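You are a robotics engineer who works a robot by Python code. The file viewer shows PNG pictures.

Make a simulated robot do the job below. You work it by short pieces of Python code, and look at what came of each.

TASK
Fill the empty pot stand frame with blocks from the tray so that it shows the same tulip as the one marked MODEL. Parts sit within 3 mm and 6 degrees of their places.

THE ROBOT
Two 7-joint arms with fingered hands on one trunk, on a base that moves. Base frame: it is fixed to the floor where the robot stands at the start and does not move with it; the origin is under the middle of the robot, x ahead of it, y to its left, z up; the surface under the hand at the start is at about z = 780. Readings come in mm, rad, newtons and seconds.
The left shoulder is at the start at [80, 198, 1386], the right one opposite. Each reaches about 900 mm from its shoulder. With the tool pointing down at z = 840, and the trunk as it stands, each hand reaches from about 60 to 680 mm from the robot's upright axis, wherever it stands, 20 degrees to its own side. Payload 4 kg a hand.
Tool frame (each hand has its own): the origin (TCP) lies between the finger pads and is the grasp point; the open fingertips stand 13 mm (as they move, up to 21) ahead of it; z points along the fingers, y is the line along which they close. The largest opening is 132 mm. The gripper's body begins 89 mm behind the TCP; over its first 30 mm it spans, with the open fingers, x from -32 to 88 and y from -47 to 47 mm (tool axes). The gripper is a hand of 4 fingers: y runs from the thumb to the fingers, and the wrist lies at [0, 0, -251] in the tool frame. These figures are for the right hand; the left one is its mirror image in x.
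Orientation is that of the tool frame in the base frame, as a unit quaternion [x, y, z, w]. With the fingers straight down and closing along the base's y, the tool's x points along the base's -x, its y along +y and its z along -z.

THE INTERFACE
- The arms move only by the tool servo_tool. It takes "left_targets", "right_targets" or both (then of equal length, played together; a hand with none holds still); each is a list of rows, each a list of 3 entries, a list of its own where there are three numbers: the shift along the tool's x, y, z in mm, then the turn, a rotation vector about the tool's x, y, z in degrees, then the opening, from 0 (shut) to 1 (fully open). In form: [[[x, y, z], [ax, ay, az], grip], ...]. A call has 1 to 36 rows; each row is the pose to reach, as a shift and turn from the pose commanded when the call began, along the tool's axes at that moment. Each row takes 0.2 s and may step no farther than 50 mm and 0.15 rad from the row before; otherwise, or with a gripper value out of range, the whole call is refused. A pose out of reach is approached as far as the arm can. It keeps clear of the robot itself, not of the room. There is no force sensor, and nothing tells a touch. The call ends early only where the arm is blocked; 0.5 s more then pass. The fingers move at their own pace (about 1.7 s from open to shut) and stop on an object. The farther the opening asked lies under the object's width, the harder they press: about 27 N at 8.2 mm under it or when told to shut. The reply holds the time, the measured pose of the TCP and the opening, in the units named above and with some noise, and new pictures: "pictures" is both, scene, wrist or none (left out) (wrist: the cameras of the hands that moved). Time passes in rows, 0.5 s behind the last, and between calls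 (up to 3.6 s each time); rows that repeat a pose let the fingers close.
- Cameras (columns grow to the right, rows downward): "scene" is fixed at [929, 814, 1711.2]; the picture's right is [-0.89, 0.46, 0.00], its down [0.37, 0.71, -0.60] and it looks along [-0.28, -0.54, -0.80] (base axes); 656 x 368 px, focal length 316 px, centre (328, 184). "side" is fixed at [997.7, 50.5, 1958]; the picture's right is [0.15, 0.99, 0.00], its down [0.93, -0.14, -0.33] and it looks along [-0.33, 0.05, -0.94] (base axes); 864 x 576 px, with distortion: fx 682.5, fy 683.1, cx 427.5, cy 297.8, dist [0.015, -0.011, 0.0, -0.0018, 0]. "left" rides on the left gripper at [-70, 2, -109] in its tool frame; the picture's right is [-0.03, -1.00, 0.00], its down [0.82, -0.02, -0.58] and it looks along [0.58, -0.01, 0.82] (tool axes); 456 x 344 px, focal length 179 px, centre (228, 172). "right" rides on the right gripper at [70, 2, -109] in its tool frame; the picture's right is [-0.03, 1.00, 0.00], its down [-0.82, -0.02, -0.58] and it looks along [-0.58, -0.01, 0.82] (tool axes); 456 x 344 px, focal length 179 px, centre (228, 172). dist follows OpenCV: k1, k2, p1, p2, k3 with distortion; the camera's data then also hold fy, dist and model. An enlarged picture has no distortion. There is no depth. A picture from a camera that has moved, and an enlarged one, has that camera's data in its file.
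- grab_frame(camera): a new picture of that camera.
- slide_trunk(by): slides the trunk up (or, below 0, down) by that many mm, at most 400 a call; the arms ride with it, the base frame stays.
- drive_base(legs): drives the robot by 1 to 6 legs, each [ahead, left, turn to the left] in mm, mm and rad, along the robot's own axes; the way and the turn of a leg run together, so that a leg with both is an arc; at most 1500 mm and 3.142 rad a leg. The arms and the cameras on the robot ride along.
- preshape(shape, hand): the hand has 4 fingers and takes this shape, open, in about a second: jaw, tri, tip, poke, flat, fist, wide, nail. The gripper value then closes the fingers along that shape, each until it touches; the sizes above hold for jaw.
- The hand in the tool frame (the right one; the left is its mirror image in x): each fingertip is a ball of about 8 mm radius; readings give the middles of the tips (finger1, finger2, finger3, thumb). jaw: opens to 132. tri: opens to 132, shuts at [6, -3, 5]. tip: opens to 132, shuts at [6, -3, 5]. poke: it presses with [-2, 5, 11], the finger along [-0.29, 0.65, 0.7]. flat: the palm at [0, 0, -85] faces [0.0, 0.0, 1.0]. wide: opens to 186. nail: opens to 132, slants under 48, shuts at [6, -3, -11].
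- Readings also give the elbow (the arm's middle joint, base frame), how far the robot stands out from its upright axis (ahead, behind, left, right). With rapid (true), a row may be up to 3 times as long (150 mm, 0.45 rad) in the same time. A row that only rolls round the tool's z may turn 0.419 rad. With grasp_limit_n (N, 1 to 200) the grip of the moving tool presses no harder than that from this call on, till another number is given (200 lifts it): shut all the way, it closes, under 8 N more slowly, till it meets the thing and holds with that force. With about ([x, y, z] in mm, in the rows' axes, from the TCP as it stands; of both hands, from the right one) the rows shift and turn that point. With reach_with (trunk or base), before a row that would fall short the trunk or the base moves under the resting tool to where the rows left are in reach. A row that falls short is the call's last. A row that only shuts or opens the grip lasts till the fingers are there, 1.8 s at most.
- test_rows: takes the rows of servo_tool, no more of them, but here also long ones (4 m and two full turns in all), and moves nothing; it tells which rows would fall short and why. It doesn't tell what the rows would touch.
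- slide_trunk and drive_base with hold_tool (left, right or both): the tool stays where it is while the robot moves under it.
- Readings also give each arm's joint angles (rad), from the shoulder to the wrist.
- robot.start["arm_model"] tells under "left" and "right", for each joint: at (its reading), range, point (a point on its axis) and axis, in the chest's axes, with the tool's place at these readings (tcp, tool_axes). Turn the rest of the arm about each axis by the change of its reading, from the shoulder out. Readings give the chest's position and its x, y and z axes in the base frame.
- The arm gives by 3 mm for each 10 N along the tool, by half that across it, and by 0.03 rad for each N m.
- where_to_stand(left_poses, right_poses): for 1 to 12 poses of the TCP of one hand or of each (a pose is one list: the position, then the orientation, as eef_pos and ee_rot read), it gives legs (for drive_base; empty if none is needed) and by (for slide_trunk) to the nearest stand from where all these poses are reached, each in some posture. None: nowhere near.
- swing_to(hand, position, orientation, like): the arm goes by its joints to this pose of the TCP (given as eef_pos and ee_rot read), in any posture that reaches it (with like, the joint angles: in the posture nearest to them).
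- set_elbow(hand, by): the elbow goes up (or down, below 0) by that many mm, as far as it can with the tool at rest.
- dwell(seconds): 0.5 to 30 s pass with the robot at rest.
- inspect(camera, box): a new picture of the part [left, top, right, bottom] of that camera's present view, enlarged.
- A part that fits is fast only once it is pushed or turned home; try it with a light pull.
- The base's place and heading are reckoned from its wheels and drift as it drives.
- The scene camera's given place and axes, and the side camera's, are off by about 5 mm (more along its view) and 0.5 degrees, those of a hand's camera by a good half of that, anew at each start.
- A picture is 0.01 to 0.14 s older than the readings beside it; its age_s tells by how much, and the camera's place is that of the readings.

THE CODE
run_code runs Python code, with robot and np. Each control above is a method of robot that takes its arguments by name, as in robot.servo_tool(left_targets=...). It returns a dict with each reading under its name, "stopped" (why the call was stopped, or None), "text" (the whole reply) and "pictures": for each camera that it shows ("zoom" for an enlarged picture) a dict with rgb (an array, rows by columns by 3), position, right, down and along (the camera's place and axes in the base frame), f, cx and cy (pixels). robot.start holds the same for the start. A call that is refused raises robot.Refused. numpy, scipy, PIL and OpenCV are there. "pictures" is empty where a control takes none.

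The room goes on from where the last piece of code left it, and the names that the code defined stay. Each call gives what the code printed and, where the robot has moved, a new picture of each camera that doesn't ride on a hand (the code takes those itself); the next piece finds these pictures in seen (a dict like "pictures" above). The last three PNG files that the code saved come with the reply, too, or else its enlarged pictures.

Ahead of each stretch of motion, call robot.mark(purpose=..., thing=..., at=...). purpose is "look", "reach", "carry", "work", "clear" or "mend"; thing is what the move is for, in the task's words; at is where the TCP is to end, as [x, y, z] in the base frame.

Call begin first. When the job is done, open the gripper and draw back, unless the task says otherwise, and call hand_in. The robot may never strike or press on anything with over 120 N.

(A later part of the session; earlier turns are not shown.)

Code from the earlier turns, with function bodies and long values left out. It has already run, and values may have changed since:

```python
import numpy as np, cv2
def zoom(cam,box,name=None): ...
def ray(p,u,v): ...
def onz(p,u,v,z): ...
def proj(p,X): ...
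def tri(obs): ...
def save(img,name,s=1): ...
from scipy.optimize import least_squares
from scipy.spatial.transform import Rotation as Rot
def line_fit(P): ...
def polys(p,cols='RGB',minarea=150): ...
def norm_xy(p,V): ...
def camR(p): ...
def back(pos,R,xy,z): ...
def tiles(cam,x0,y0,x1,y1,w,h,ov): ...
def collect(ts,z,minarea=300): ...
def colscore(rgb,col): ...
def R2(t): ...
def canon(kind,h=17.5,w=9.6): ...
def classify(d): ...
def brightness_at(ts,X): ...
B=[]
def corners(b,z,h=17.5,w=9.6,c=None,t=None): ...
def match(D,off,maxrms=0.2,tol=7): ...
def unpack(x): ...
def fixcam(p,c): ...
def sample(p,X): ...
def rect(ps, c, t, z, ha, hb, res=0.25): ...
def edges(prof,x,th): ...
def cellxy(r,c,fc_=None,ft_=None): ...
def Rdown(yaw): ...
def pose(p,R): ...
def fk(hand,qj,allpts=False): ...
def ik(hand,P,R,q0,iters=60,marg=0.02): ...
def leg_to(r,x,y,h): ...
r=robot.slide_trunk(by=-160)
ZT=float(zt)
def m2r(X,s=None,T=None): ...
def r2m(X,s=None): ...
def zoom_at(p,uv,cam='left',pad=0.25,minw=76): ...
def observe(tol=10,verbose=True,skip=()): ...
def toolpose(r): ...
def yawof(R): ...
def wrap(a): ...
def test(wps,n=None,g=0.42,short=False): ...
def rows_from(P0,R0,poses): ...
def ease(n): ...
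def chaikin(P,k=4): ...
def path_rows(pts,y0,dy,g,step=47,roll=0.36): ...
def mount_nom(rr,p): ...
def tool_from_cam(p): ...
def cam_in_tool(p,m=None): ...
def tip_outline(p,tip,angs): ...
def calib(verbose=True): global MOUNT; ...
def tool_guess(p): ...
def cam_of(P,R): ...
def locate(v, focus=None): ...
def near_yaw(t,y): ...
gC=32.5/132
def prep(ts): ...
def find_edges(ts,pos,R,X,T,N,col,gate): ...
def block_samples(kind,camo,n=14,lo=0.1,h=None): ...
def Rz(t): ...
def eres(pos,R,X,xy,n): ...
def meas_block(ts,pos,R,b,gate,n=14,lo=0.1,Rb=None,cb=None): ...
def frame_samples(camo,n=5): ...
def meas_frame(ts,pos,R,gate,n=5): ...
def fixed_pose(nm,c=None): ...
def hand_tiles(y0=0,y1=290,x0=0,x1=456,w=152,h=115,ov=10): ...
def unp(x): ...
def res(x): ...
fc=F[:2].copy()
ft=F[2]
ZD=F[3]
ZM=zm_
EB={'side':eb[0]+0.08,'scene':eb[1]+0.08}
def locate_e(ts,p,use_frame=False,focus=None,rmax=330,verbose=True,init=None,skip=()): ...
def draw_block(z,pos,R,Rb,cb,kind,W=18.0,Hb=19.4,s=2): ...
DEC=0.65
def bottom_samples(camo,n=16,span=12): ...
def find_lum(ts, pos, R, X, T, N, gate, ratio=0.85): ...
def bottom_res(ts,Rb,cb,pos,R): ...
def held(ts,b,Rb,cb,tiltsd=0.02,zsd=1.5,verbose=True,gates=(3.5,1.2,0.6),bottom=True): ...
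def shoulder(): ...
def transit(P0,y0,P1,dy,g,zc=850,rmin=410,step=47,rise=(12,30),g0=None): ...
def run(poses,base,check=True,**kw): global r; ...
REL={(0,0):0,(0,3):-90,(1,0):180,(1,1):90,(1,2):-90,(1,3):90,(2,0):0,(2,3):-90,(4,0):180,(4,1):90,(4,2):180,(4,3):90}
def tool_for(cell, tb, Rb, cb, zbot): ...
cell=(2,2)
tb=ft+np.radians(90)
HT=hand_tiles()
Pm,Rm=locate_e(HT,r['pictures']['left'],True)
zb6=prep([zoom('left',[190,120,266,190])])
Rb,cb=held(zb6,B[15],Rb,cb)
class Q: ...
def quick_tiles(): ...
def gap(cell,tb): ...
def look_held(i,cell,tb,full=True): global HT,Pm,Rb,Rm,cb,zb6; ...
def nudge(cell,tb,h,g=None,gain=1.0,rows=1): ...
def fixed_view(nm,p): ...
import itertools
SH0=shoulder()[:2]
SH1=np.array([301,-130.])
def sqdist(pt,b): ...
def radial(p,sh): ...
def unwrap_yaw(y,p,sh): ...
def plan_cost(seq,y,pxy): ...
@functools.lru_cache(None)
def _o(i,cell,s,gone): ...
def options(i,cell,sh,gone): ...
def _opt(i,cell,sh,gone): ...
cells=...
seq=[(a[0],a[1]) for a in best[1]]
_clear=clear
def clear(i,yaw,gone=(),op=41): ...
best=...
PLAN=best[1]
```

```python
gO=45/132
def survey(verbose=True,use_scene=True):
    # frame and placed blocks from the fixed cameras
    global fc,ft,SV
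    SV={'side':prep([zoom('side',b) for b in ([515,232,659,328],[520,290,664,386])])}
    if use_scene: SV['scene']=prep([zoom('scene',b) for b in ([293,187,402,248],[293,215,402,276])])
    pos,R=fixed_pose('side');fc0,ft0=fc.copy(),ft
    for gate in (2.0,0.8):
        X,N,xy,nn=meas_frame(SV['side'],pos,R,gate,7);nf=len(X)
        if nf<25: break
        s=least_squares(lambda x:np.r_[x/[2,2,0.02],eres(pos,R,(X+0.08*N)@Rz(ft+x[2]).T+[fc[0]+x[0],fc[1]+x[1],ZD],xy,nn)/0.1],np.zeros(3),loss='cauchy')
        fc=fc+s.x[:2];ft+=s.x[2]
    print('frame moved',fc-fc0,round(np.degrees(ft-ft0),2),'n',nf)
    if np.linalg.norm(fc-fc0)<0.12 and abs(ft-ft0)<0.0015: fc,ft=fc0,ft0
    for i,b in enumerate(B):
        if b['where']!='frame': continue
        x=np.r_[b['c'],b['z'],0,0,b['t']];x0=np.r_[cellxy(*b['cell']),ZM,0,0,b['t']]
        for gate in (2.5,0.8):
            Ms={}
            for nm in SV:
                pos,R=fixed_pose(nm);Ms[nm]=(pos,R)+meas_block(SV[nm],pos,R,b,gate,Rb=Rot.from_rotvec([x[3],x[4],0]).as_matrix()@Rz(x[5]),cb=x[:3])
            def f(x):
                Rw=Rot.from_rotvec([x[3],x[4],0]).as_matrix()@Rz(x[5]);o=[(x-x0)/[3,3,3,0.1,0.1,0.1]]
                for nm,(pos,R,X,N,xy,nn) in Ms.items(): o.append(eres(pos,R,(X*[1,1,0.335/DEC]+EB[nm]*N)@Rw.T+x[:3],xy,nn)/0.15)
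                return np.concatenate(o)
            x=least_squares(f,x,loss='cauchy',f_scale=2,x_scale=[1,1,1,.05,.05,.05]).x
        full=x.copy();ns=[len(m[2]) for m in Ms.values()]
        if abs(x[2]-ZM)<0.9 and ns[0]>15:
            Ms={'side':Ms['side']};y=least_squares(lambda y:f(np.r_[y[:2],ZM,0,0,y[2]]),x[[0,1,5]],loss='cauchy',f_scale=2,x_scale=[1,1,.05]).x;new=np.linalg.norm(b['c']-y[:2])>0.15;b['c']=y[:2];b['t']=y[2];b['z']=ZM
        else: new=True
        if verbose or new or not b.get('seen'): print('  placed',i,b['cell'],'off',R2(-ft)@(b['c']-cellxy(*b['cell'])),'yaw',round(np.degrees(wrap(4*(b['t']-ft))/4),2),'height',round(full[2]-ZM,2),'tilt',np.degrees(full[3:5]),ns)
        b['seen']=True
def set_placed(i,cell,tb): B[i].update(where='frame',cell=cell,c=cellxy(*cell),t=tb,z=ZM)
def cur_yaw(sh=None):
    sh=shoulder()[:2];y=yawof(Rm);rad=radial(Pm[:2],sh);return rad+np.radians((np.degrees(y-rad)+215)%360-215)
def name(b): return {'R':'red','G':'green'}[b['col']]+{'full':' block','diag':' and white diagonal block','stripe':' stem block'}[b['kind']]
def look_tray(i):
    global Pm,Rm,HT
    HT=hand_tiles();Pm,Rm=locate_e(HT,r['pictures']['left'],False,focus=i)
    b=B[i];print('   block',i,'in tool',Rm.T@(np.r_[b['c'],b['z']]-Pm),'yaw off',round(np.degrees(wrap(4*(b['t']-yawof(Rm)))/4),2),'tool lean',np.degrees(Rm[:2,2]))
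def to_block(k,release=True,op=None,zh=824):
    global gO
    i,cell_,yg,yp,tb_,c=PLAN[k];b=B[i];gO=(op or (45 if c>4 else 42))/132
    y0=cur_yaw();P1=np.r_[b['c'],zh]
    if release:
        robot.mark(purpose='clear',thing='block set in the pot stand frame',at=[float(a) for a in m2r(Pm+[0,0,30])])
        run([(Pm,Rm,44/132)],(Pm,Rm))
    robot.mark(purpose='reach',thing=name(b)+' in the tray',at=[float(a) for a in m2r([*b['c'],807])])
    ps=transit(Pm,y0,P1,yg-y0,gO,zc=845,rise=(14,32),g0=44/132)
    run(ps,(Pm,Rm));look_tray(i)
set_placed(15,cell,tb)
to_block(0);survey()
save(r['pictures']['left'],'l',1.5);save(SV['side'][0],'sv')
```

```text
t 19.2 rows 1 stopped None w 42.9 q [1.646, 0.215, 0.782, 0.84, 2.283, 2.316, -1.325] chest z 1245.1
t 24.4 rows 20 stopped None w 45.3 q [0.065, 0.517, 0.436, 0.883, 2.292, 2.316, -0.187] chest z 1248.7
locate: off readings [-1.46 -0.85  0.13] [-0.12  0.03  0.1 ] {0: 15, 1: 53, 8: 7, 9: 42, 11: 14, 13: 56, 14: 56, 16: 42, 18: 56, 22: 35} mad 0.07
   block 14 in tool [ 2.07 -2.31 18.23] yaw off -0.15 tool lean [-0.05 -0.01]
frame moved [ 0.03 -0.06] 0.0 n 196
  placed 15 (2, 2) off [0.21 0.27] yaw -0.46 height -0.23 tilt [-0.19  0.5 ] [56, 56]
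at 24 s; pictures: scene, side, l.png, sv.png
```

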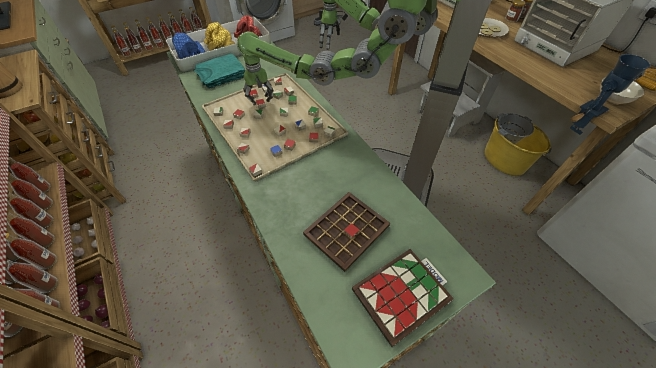

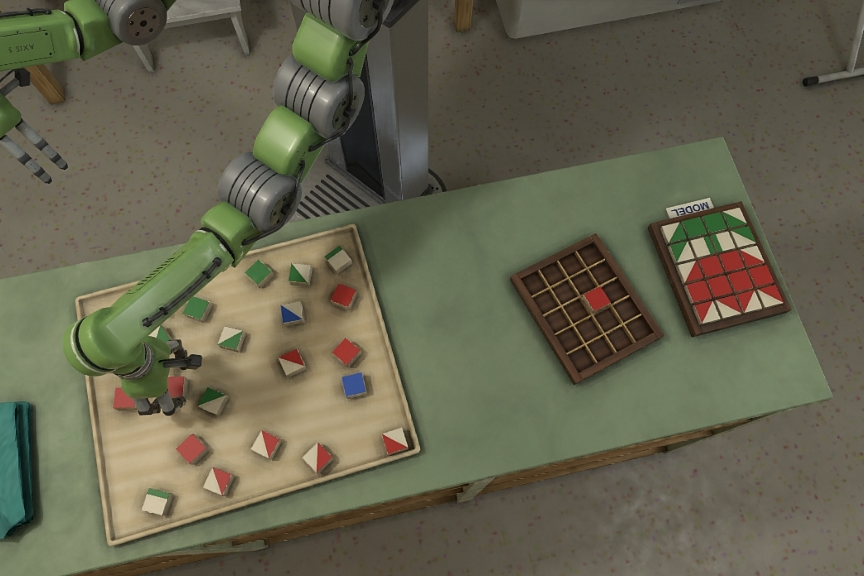

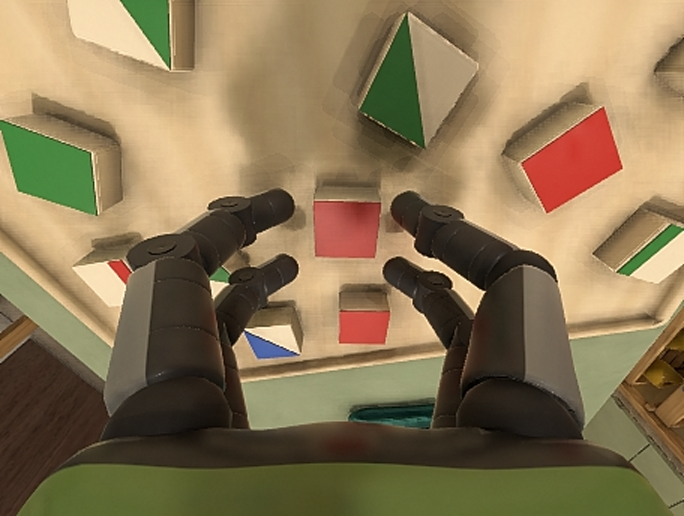

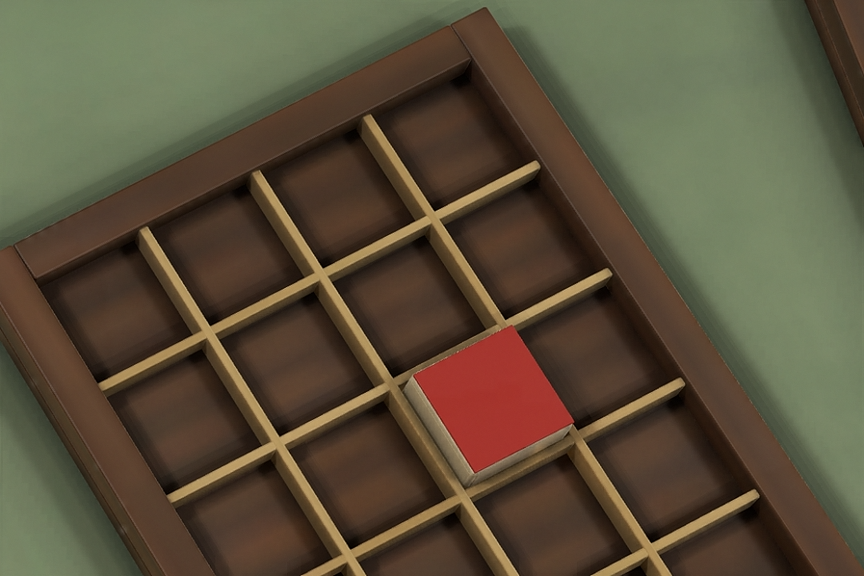

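```python
def z6(): return prep([zoom('left',[190,120,266,190])])
def descend(k,ztop=2.2,shift=(0,0)):
    global Pm,Rm,Rb,cb,zb6,GT
    i,cell_,yg,yp,tb_,c=PLAN[k];b=B[i];Rg=Rdown(yg);G=np.r_[b['c'],b['z']+ztop]+Rg@np.array([*shift,0]);GT=(G,Rg)
    ps=[(np.r_[G[:2],Pm[2]+(G[2]-Pm[2])*u],Rg,gO) for u in (0.3,0.8,1.0)]
    run(ps,(Pm,Rm))
    zb6=z6();Rb,cb=held(zb6,b,Rg.T@Rz(b['t']),np.array([-shift[0],-shift[1],ztop]),tiltsd=0.003)
    Rm=Rz(b['t'])@Rb.T;Pm=np.r_[b['c'],b['z']]-Rm@cb
def close(k,ztop=2.2):
    global Pm,Rm,Rb,cb,zb6,HT
    i=PLAN[k][0];b=B[i];e=cb-[0,0,ztop];ps=[]
    G=Pm.copy()
    if abs(e[0])>0.35 or abs(e[1])>0.8 or abs(e[2])>0.35: G=Pm+Rm@e;ps=[(G,Rm,gO)]
    run(ps+[(G,Rm,gC)],(Pm,Rm));b['where']='hand';Pm=G
    zb6=z6();Rb,cb=held(zb6,b,Rb,np.array([0,0,ztop]));print('   tips',r['left_fingertips'])
descend(0);close(0)
save(zb6[0],'blk',1.5)
```

```text
t 25.6 rows 3 stopped None w 45.3 q [0.063, 0.539, 0.382, 0.873, 2.339, 2.243, -0.141] chest z 1248.7
held top [0.04 0.21 3.06] bottom [ 0.07  0.21 23.66] turned [-0.02  0.07 -0.2 ] n 112 16 mad 0.011
t 27.1 rows 2 stopped None w 33.2 q [0.063, 0.539, 0.38, 0.873, 2.34, 2.239, -0.14] chest z 1248.7
held top [-0.36  0.08  1.42] bottom [-0.19  0.26 22.02] turned [-0.47  0.4   0.22] n 112 16 mad 0.012
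   tips [[-17.8, 23.2, 5.0], [17.9, 24.3, 5.6], [17.9, -25.2, 5.3], [-19.7, -24.4, 4.8]]
at 27 s; pictures: scene, side, blk.png
```

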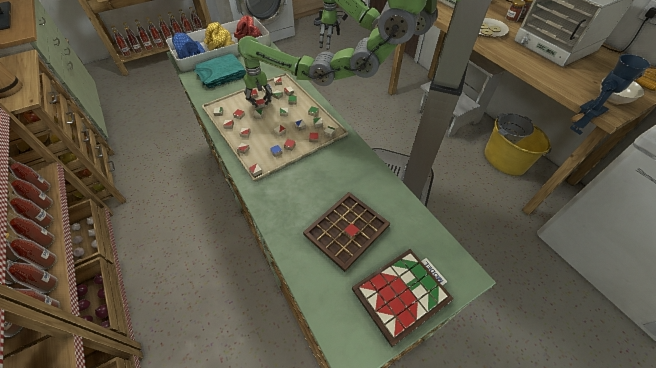

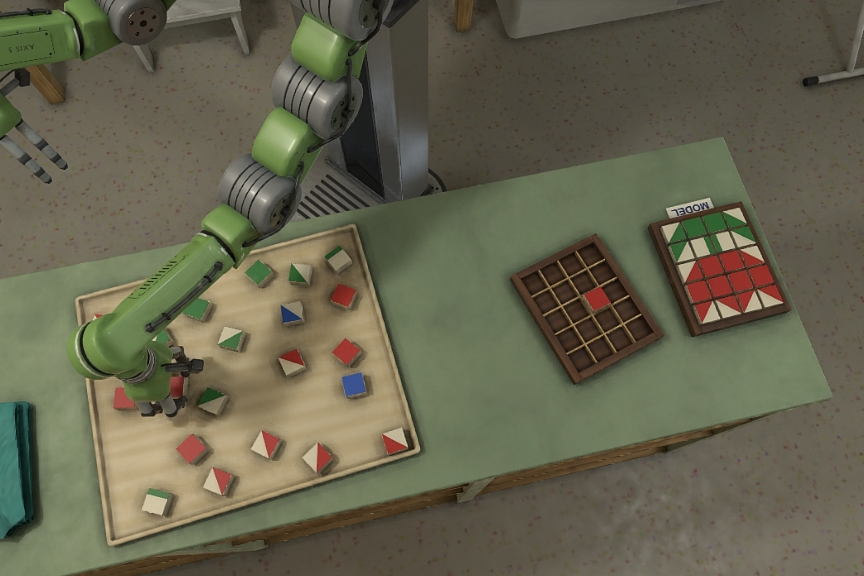

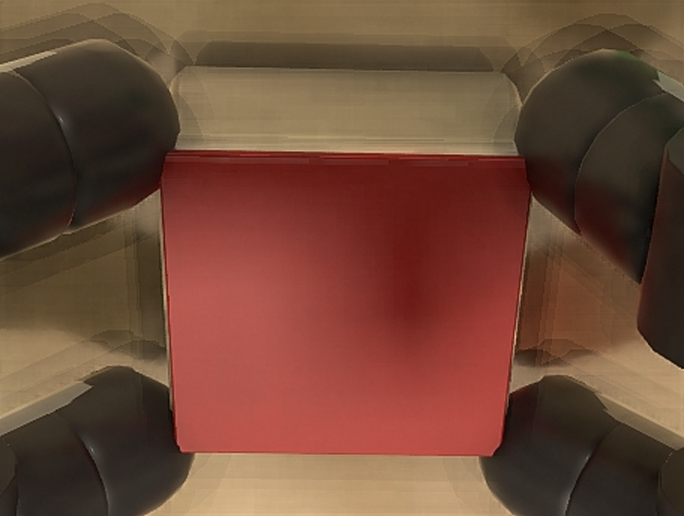

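```python
ZRIM=799.4
def lowest(cell,tb,margin=0.2):
    # lowest height of the underside over the dividers at which the tips still clear what is in the frame
    Pt,Rt=tool_for(cell,tb,Rb,cb,ZD);h=-8.5
    for sx in (-1,1):
        for sy in (-1,1):
            X=Pt+Rt@np.array([18.5*sx,24.5*sy,4.8]);tops=[]
            for b in B:
                if b['where']=='frame': tops.append((max(0,sqdist(X[:2],b)),ZM-0.6))
            q=np.abs(R2(-ft)@(X[:2]-fc));tops.append((max(0,min(98.25-q[0],78.3-q[1])),ZRIM));tops.append((0,ZD))
            for d,z in tops:
                if d<8: h=max(h,z+np.sqrt(64-d*d)+margin-X[2])
    return h
def look_held(i,cell,tb):
    global Pm,Rm,Rb,cb,HT,zb6
    HT=hand_tiles(0,250);Pm,Rm=locate_e(HT,r['pictures']['left'],True,rmax=260)
    zb6=z6();Rb,cb=held(zb6,B[i],Rb,cb)
    return gap(cell,tb)
def carry(k,zc=848):
    i,cell,yg,yp,tb,c=PLAN[k];b=B[i]
    Pt,Rt=tool_for(cell,tb,Rb,cb,812);y0=cur_yaw();y1=yp+wrap(yawof(Rt)-yp)
    robot.mark(purpose='carry',thing=name(b)+' to its cell in the pot stand frame',at=[float(a) for a in m2r([*Pt[:2],815])])
    ps=transit(Pm,y0,Pt,y1-y0,gC,zc=zc);tilt=Rot.from_matrix(Rt@Rdown(y1).T).as_rotvec();n=len(ps)
    ps=[(P,Rot.from_rotvec(tilt*(j+1)/n).as_matrix()@R,g) for j,(P,R,g) in enumerate(ps)]
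    run(ps,(Pm,Rm));look_held(i,cell,tb)
def mouth(k,h=None):
    i,cell,yg,yp,tb,c=PLAN[k];lo=lowest(cell,tb)
    q=np.abs(R2(-ft)@(cellxy(*cell)-fc));edge=q[0]>70 or q[1]>50
    h=(max(ZRIM-ZD if edge else 0,lo)+1.5) if h is None else h
    Pt,Rt=tool_for(cell,tb,Rb,cb,ZD+h);print('   lowest',round(lo,2),'going to',round(h,2))
    ps=[(np.r_[Pt[:2],Pm[2]+(Pt[2]-Pm[2])*u],Rt,gC) for u in (0.4,0.85,1.0)]
    run(ps,(Pm,Rm));return look_held(i,cell,tb)
carry(1-1);mouth(0)
save(zoom('left',[165,105,305,210]),'blk',1.5)
```

```text
t 31.4 rows 19 stopped None w 32.7 q [1.578, 0.113, 0.904, 0.88, 2.229, 2.41, -1.319] chest z 1246.6
locate: off readings [-0.38 -1.84 -0.44] [-0.15 -0.    0.02] {15: 56, 'frame': 123} mad 0.05
held top [-0.61 -0.2   1.98] bottom [-0.47 -0.   22.58] turned [-0.05 -0.07 -0.13] n 112 16 mad 0.019
>> cell (2, 1) off a,b [ 0.83 -1.82] yaw 0.15 underside over dividers 13.5 lean [-0.03  0.31]
   lowest -4.69 going to 1.5
t 32.5 rows 3 stopped None w 32.9 q [1.574, 0.115, 0.866, 0.894, 2.25, 2.361, -1.285] chest z 1246.6
locate: off readings [-0.   -1.12 -0.56] [-0.02  0.05  0.01] {15: 56, 'frame': 119} mad 0.053
held top [-0.6  -0.12  1.73] bottom [-0.6  -0.04 22.33] turned [ 0.32 -0.38  0.42] n 112 16 mad 0.018
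>> cell (2, 1) off a,b [1.07 0.18] yaw -0.27 underside over dividers 1.54 lean [-0.35 -0.99]
at 32 s; pictures: scene, side, blk.png
```

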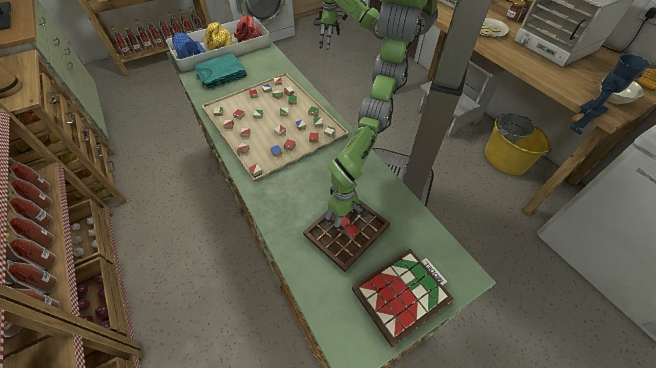

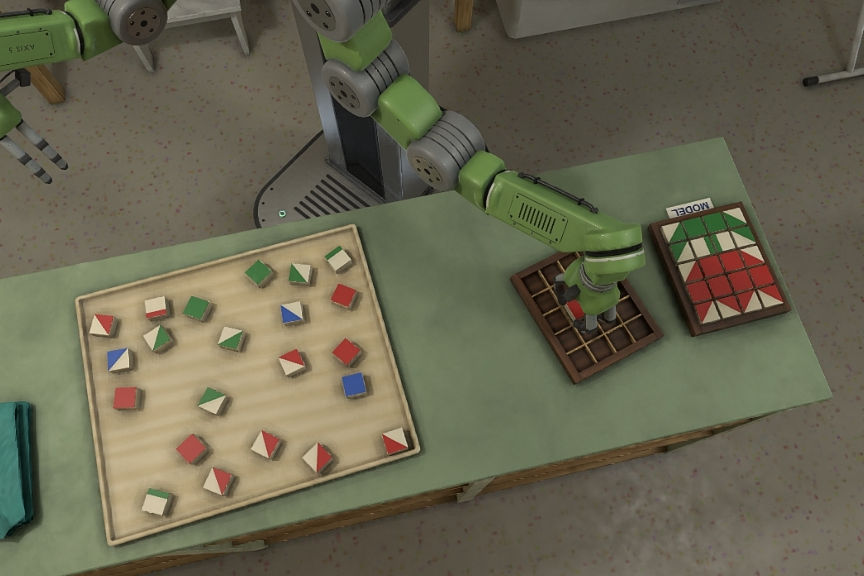

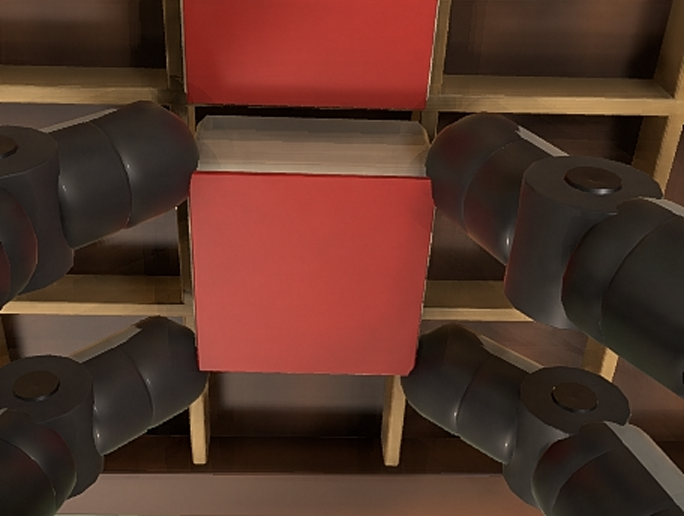

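```python
def seat(k,tol=0.33,maxit=4):
    i,cell,yg,yp,tb,c=PLAN[k];lo=lowest(cell,tb);q=np.abs(R2(-ft)@(cellxy(*cell)-fc));edge=q[0]>70 or q[1]>50
    hm=max(ZRIM-ZD if edge else 0,lo)
    for it in range(maxit):
        e,ey,h=gap(cell,tb)
        if np.abs(e).max()+18*abs(ey)<tol+0.1 and np.abs(e).max()<tol: break
        run(nudge(cell,tb,max(min(h,hm+0.8),hm+0.4)),(Pm,Rm));look_held(i,cell,tb)
    else: print('NOT CENTRED');return False
    lo=lowest(cell,tb);e,ey,h=gap(cell,tb);cb0=cb.copy()
    if h-lo>0.5:
        run(nudge(cell,tb,lo,rows=2 if h-lo<6.5 else 3),(Pm,Rm));e,ey,h=look_held(i,cell,tb)
    print('   slip',cb-cb0,'wanted',round(lo,2),'got',round(h,2));return abs(h-lo)<1.0 and np.linalg.norm(cb-cb0)<0.8
print(seat(0));save(zoom('left',[165,105,305,210]),'blk',1.5)
```

```text
>> cell (2, 1) off a,b [1.07 0.18] yaw -0.27 underside over dividers 1.54 lean [-0.35 -0.99]
>> cell (2, 1) off a,b [1.07 0.18] yaw -0.27 underside over dividers 1.54 lean [-0.35 -0.99]
t 33.9 rows 1 stopped None w 34.0 q [1.574, 0.103, 0.871, 0.902, 2.25, 2.363, -1.286] chest z 1246.6
locate: off readings [-0.49 -0.09 -0.18] [ 0.01 -0.08  0.13] {15: 56, 'frame': 117} mad 0.047
held top [-0.66  0.01  1.87] bottom [-0.67 -0.06 22.47] turned [ 0.4  -0.05  0.02] n 112 16 mad 0.015
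>> cell (2, 1) off a,b [-1.4  -0.28] yaw -0.29 underside over dividers 0.48 lean [-0.86 -1.11]
>> cell (2, 1) off a,b [-1.4  -0.28] yaw -0.29 underside over dividers 0.48 lean [-0.86 -1.11]
>> cell (2, 1) off a,b [-1.4  -0.28] yaw -0.29 underside over dividers 0.48 lean [-0.86 -1.11]
t 34.5 rows 1 stopped None w 34.0 q [1.574, 0.108, 0.867, 0.899, 2.248, 2.363, -1.278] chest z 1246.6
locate: off readings [-0.39 -0.56 -0.16] [ 0.02 -0.03 -0.4 ] {15: 56, 'frame': 121} mad 0.056
held top [-0.67  0.01  1.85] bottom [-0.71 -0.09 22.45] turned [ 0.09 -0.05 -0.01] n 112 16 mad 0.014
>> cell (2, 1) off a,b [-0.89 -0.48] yaw -0.24 underside over dividers 0.37 lean [-0.85 -1.14]
>> cell (2, 1) off a,b [-0.89 -0.48] yaw -0.24 underside over dividers 0.37 lean [-0.85 -1.14]
>> cell (2, 1) off a,b [-0.89 -0.48] yaw -0.24 underside over dividers 0.37 lean [-0.85 -1.14]
t 35.1 rows 1 stopped None w 34.0 q [1.574, 0.115, 0.864, 0.894, 2.248, 2.361, -1.278] chest z 1246.6
locate: off readings [-0.66 -0.97 -0.72] [-0.02 -0.01  0.1 ] {15: 56, 'frame': 119} mad 0.059
held top [-0.66  0.01  1.87] bottom [-0.7  -0.09 22.47] turned [ 0.   -0.   -0.01] n 112 16 mad 0.018
>> cell (2, 1) off a,b [0.52 0.45] yaw 0.22 underside over dividers 0.91 lean [-0.75 -1.1 ]
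>> cell (2, 1) off a,b [0.52 0.45] yaw 0.22 underside over dividers 0.91 lean [-0.75 -1.1 ]
>> cell (2, 1) off a,b [0.52 0.45] yaw 0.22 underside over dividers 0.91 lean [-0.75 -1.1 ]
t 35.4 rows 1 stopped None w 34.0 q [1.573, 0.113, 0.864, 0.895, 2.248, 2.361, -1.276] chest z 1246.6
locate: off readings [-0.06 -2.08 -0.74] [-0.05 -0.09  0.04] {15: 56, 'frame': 120} mad 0.052
held top [-0.65  0.02  1.89] bottom [-0.67 -0.09 22.49] turned [0.02 0.01 0.  ] n 112 16 mad 0.017
>> cell (2, 1) off a,b [ 0.36 -0.07] yaw 0.21 underside over dividers 0.81 lean [-0.79 -1.16]
NOT CENTRED
False
at 35 s; pictures: scene, side, blk.png
```

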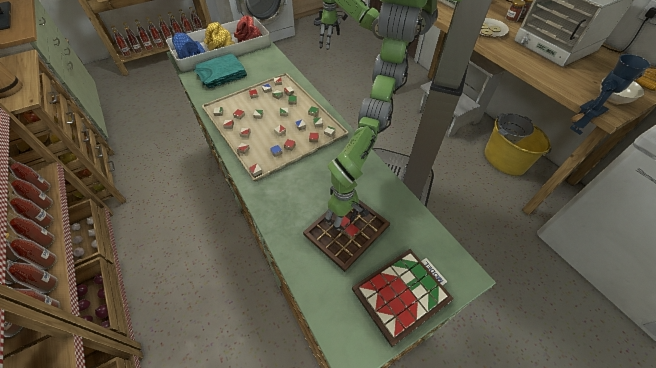

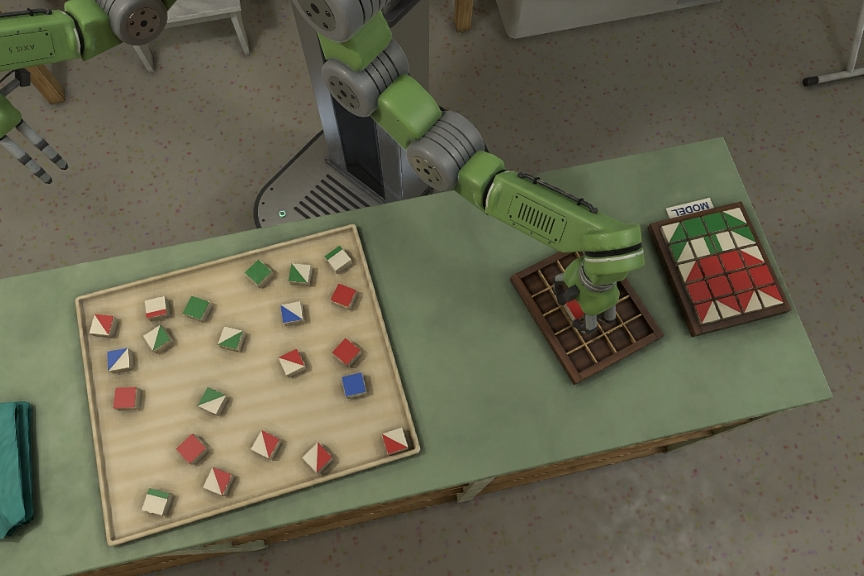

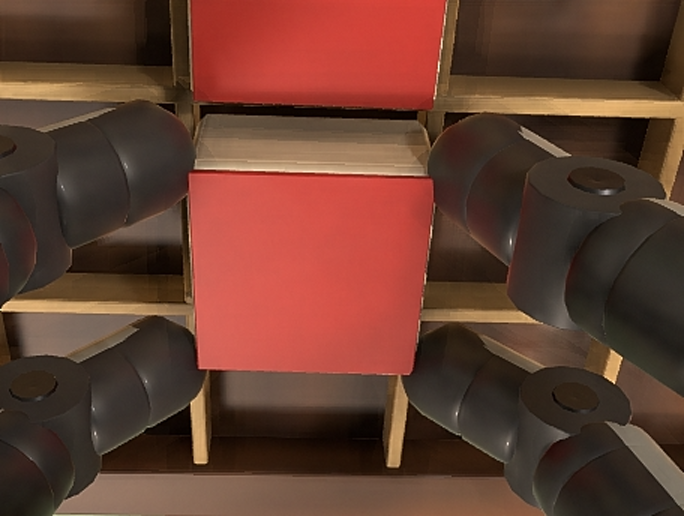

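```python
g=robot.grab_frame(camera='left');print(g['text'],g['taken'],g['pictures']['left']['position'],r['pictures']['left']['position'],g['pictures']['left']['age_s'],r['pictures']['left']['age_s'])
look_held(14,*PLAN[0][1:2],PLAN[0][4])
```

```text
taken  [628.7 434.1 931.3] [628.7 434.1 931.3] 0.133 0.133
locate: off readings [-0.07 -2.08 -0.74] [-0.05 -0.1   0.04] {15: 56, 'frame': 120} mad 0.051
held top [-0.65  0.02  1.89] bottom [-0.67 -0.09 22.49] turned [ 0.01  0.   -0.  ] n 112 16 mad 0.016
>> cell (2, 1) off a,b [ 0.36 -0.07] yaw 0.21 underside over dividers 0.81 lean [-0.81 -1.16]
at 35 s; pictures: 361_zoom.png, 362_zoom.png, 363_zoom.png
```

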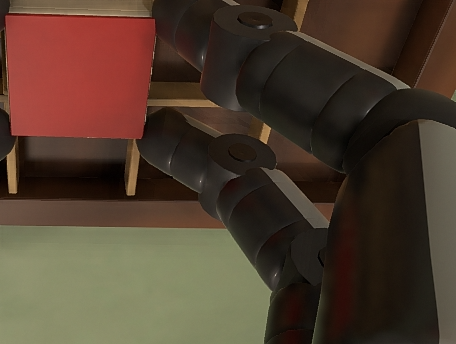

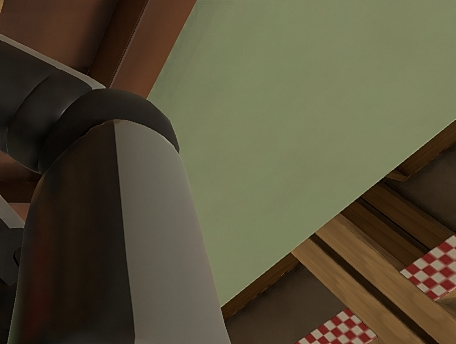

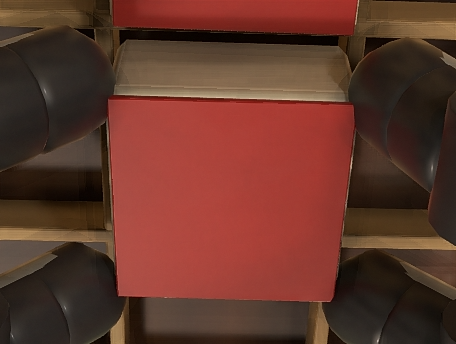

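```python
def insert(k):
    i,cell,yg,yp,tb,c=PLAN[k];lo=lowest(cell,tb);cb0=cb.copy();e,ey,h=gap(cell,tb)
    ps=nudge(cell,tb,lo,rows=2 if h-lo<6.5 else 3,gain=0.7)
    run(ps,(Pm,Rm));e,ey,h=look_held(i,cell,tb)
    print('   slip',cb-cb0,'wanted',round(lo,2),'got',round(h,2));return abs(h-lo)<1.0 and np.linalg.norm(cb-cb0)<0.8
print(insert(0));save(zoom('left',[165,105,305,210]),'blk',1.5)
```

```text
>> cell (2, 1) off a,b [ 0.36 -0.07] yaw 0.21 underside over dividers 0.81 lean [-0.81 -1.16]
>> cell (2, 1) off a,b [ 0.36 -0.07] yaw 0.21 underside over dividers 0.81 lean [-0.81 -1.16]
t 36.3 rows 2 stopped None w 35.0 q [1.574, 0.113, 0.852, 0.901, 2.258, 2.346, -1.265] chest z 1246.6
locate: off readings [ 1.31 -1.66 -1.07] [ 0.06 -0.1   0.04] {15: 56, 'frame': 115} mad 0.047
held top [-0.67 -0.03  1.8 ] bottom [-0.62  0.06 22.4 ] turned [-0.55  0.21 -0.02] n 96 0 mad 0.01
>> cell (2, 1) off a,b [ 0.42 -0.25] yaw 0.22 underside over dividers -3.49 lean [-0.26 -0.93]
   slip [-0.02 -0.05 -0.09] wanted -4.0 got -3.49
True
at 36 s; pictures: scene, side, blk.png
```

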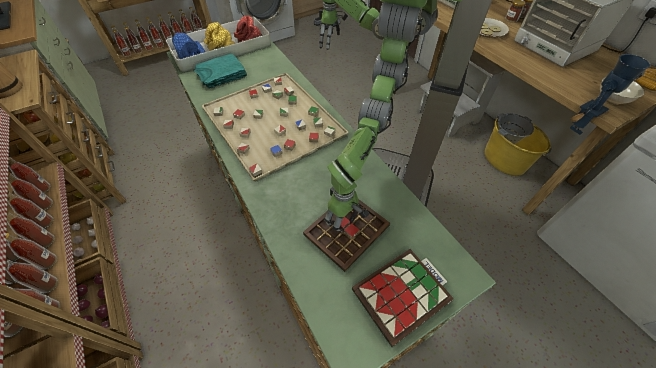

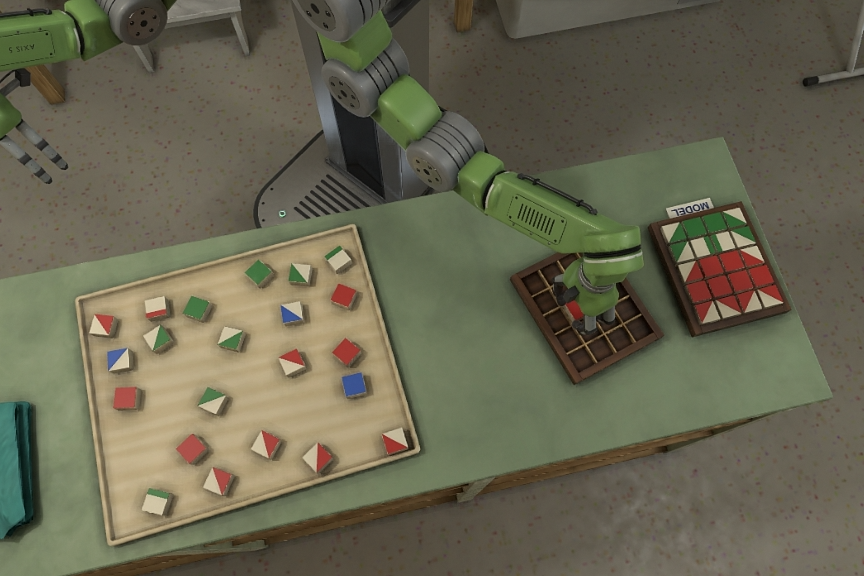

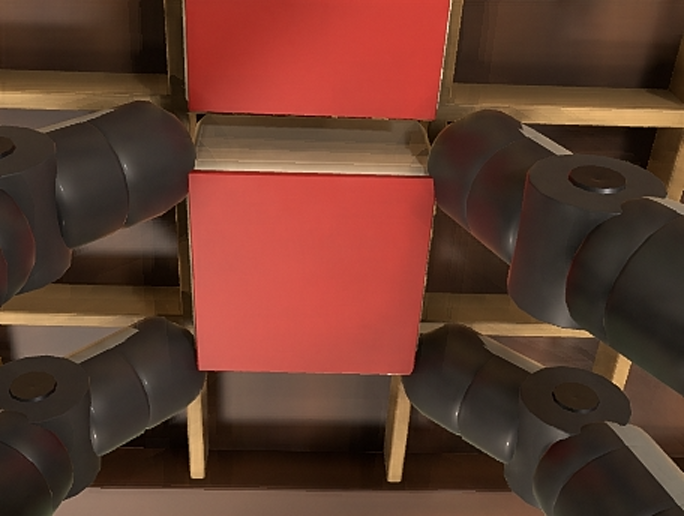

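```python
def done(k):
    i,cell,yg,yp,tb,c=PLAN[k];set_placed(i,cell,tb)
done(0);to_block(1);survey()
save(r['pictures']['left'],'l',1.5);save(SV['side'][0],'sv')
```

```text
t 37.5 rows 1 stopped None w 43.8 q [1.574, 0.113, 0.852, 0.901, 2.258, 2.346, -1.265] chest z 1246.6
t 40.3 rows 12 stopped None w 45.9 q [0.799, 0.44, 0.565, 0.833, 2.295, 2.316, -0.642] chest z 1247.8
locate: off readings [-1.8   0.5   0.85] [ 0.06 -0.04  0.14] {10: 15, 12: 56, 19: 42, 20: 42, 21: 42} mad 0.058
   block 21 in tool [ 1.43 -0.76 21.4 ] yaw off -0.34 tool lean [0.07 0.  ]
frame moved [ 0.03 -0.07] 0.0 n 182
  placed 14 (2, 1) off [ 0.04 -0.13] yaw 0.06 height -0.1 tilt [-0.33  0.21] [56, 56]
  placed 15 (2, 2) off [0.21 0.29] yaw -0.48 height -0.08 tilt [-0.58  0.3 ] [56, 56]
at 40 s; pictures: scene, side, l.png, sv.png
```

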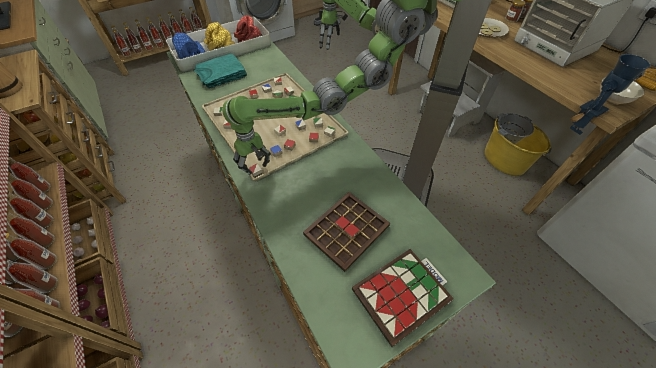

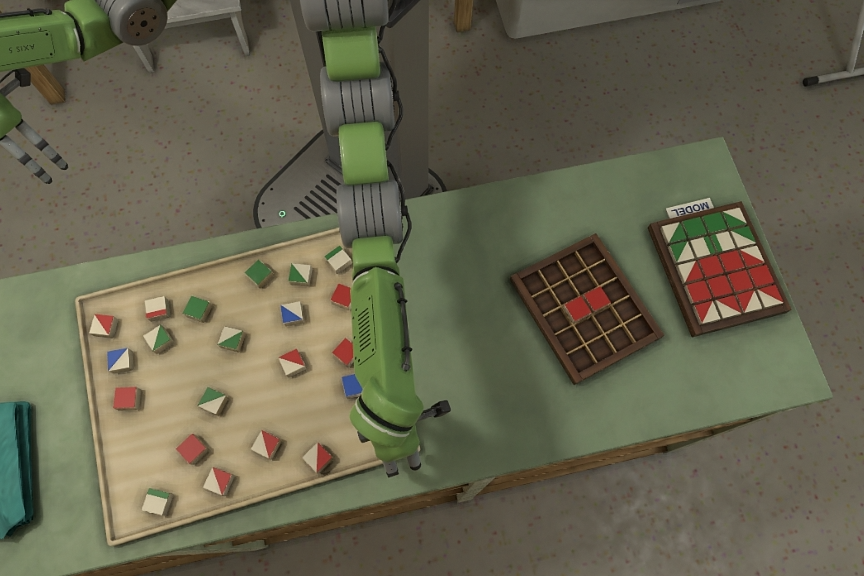

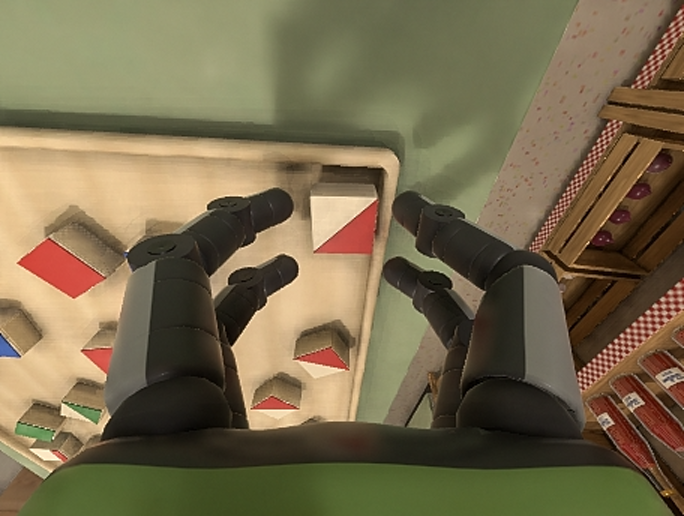

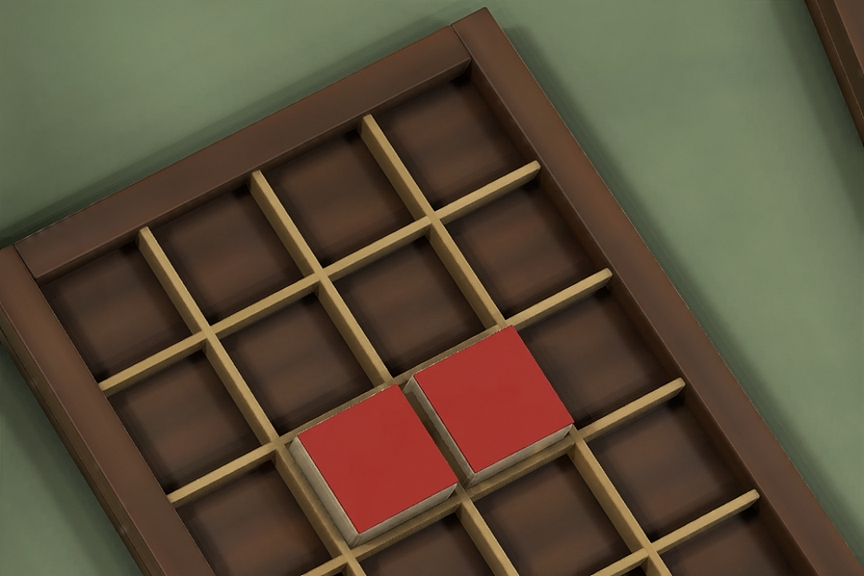

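```python
descend(1,ztop=2.7)
save(zoom('left',[165,105,305,210]),'blk',1.5)
if abs(cb[0])<1.0 and 2.0<cb[2]<3.8: close(1,ztop=float(np.clip(cb[2],2.4,3.1)))
save(zb6[0],'blk2',1.5)
```

```text
t 41.2 rows 3 stopped None w 45.9 q [0.798, 0.456, 0.506, 0.829, 2.344, 2.243, -0.602] chest z 1247.8
held top [-0.16  0.37  2.7 ] bottom [-0.65  0.35 23.3 ] turned [ 0.05 -1.36 -0.55] n 88 16 mad 0.019
t 42.5 rows 1 stopped None w 36.5 q [0.798, 0.454, 0.508, 0.833, 2.346, 2.241, -0.6] chest z 1247.8
held top [ 0.18 -1.35  1.28] bottom [-0.4  -0.12 21.84] turned [-3.44 -0.26 -0.26] n 88 16 mad 0.02
   tips [[-17.6, 22.4, 4.1], [18.0, 22.1, 2.8], [17.9, -26.9, 5.1], [-17.7, -25.2, 4.2]]
at 43 s; pictures: scene, side, blk.png, blk2.png
```

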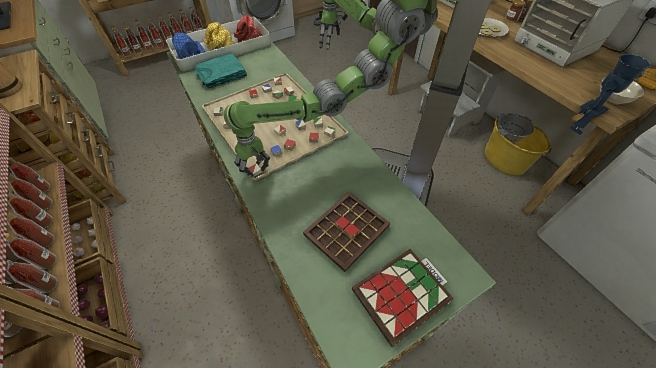

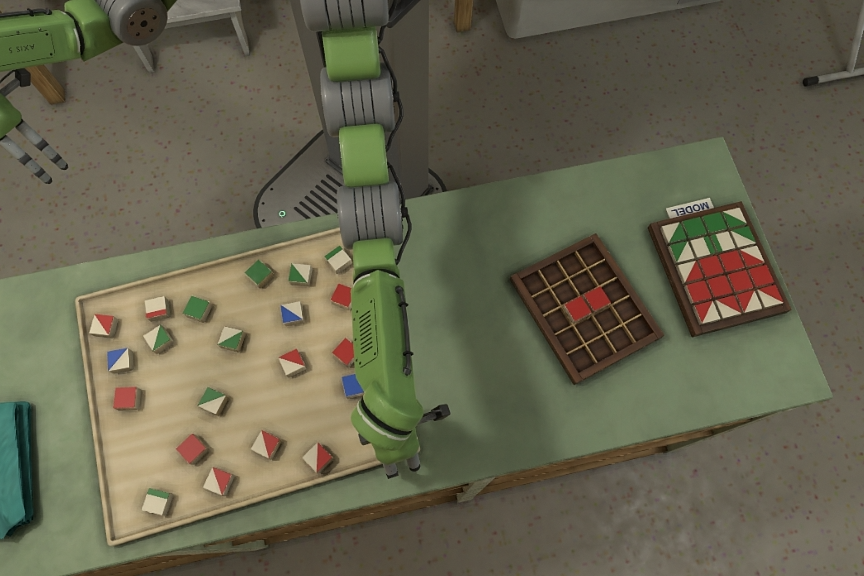

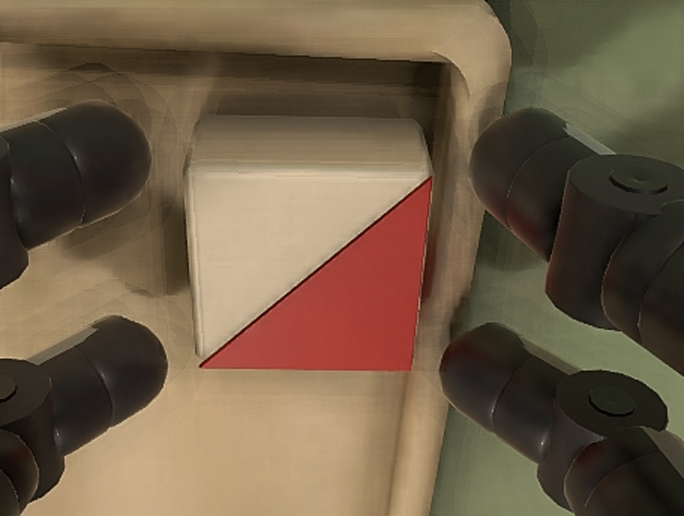

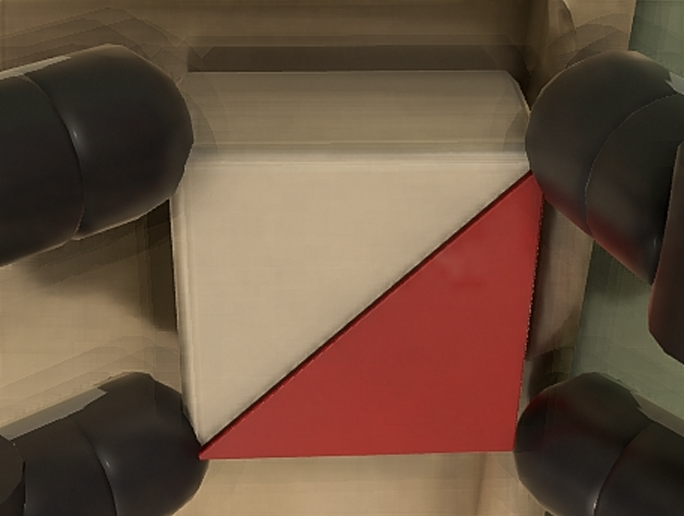

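```python
Pm,Rm=GT[0].copy(),GT[1].copy()
i,cell,yg,yp,tb,c=PLAN[1]
robot.mark(purpose='carry',thing=name(B[i])+' to its cell in the pot stand frame',at=[float(a) for a in m2r([*cellxy(*cell),815])])
run([(Pm+[0,0,8],Rm,gC),(Pm+[0,0,22],Rm,gC)],(Pm,Rm));Pm=Pm+[0,0,22]
zb6=z6();Rb,cb=held(zb6,B[21],Rb,cb);print(r['left_fingertips'],np.degrees(Rb[:2,2]))
save(zb6[0],'blk2',1.5)
```

```text
t 43.4 rows 2 stopped None w 35.6 q [0.798, 0.445, 0.567, 0.829, 2.292, 2.321, -0.653] chest z 1247.8
held top [ 0.26 -0.59  1.47] bottom [-0.27  0.05 22.05] turned [1.59 0.17 0.49] n 88 16 mad 0.019
[[-18.5, 23.1, 3.5], [18.3, 22.6, 4.2], [17.4, -23.8, 4.0], [-17.8, -24.2, 4.6]] [ 1.47 -1.8 ]
at 43 s; pictures: scene, side, blk2.png
```

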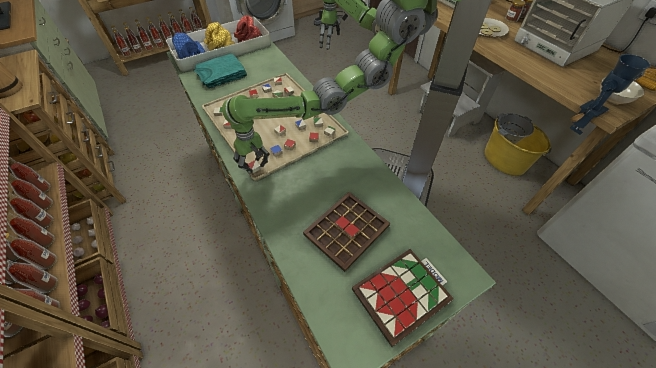

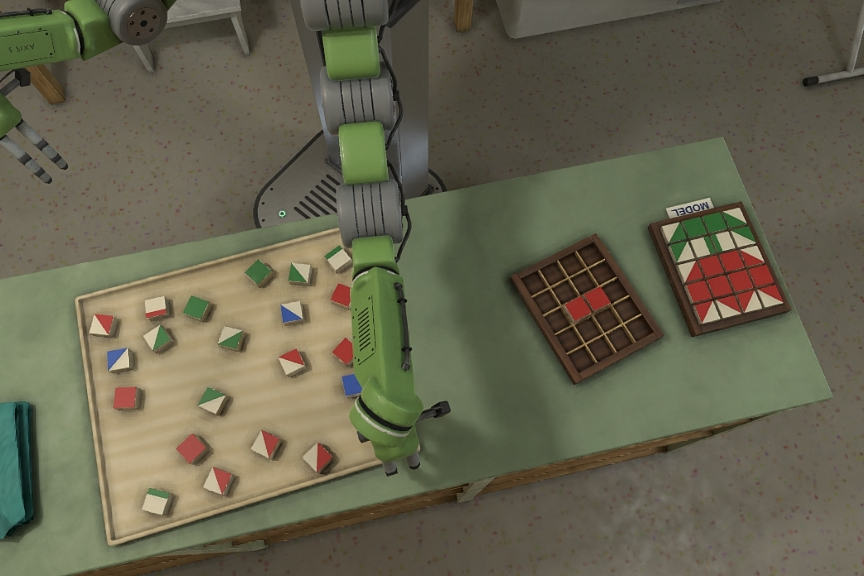

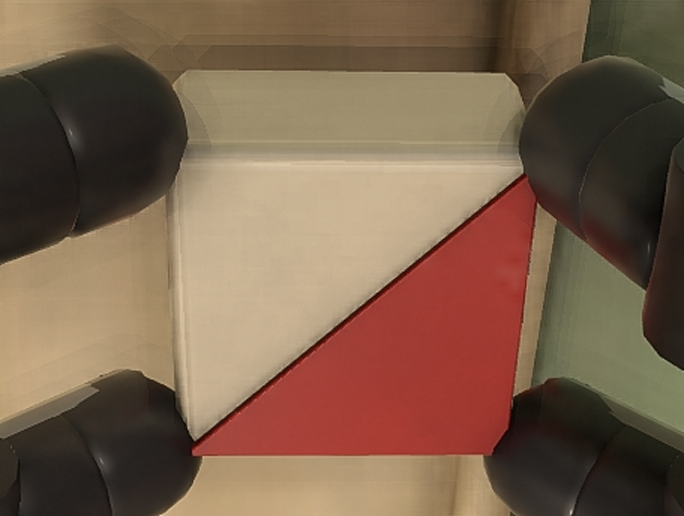

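```python
DH=0.0;DS=0.0
_bs=block_samples
def block_samples(kind,camo,n=14,lo=0.1,h=None):
    X,T,N=_bs(kind,camo,n,lo,h)
    if kind=='diag': m=(N[:,0]<-0.5)&(N[:,1]<-0.5);X=X+m[:,None]*N*DH
    if kind=='stripe': m=N[:,0]<-0.5;X=X+m[:,None]*N*DS
    return X,T,N
B[21]['where']='tray';Ph,Rh=locate_e(HT,HT[0],False);B[21]['where']='hand'
for DH in (0,-0.1,-0.2,-0.3):
    print(DH);held(HT,B[21],Rh.T@Rz(B[21]['t']),Rh.T@(np.r_[B[21]['c'],ZT]-Ph),tiltsd=0.05)
print(Rh.T@(np.r_[B[21]['c'],ZT]-Ph))
for DH in (0,-0.1,-0.2):
    print(DH);Rx,cx=held(zb6,B[21],Rb,cb);print(np.degrees(Rx[:2,2]))
```

```text
locate: off readings [-1.75  0.42  0.68] [0.03 0.   0.11] {10: 13, 12: 56, 19: 42, 20: 42, 21: 42} mad 0.057
0
held top [ 1.34 -0.62 20.89] bottom [ 0.83 -0.7  41.48] turned [ 0.24 -1.37 -0.36] n 88 16 mad 0.023
-0.1
held top [ 1.18 -0.62 20.86] bottom [ 0.91 -0.63 41.46] turned [ 0.05 -0.72 -0.18] n 88 16 mad 0.019
-0.2
held top [ 1.02 -0.62 20.81] bottom [ 0.97 -0.58 41.41] turned [-0.1  -0.1  -0.03] n 88 16 mad 0.02
-0.3
held top [ 0.84 -0.62 20.76] bottom [ 1.03 -0.5  41.36] turned [-0.3   0.56  0.15] n 88 16 mad 0.024
[ 1.33 -0.74 21.23]
0
held top [ 0.26 -0.59  1.47] bottom [-0.27  0.05 22.05] turned [ 0.03 -0.01 -0.01] n 88 16 mad 0.019
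[ 1.48 -1.76]
-0.1
held top [ 0.15 -0.6   1.51] bottom [-0.17  0.06 22.1 ] turned [-0.05  0.59  0.11] n 88 16 mad 0.014
[ 0.88 -1.85]
-0.2
held top [ 0.03 -0.61  1.55] bottom [-0.07  0.1  22.14] turned [-0.18  1.22  0.24] n 88 16 mad 0.011
[ 0.26 -1.97]
at 43 s; pictures: none, as the robot has not moved
```

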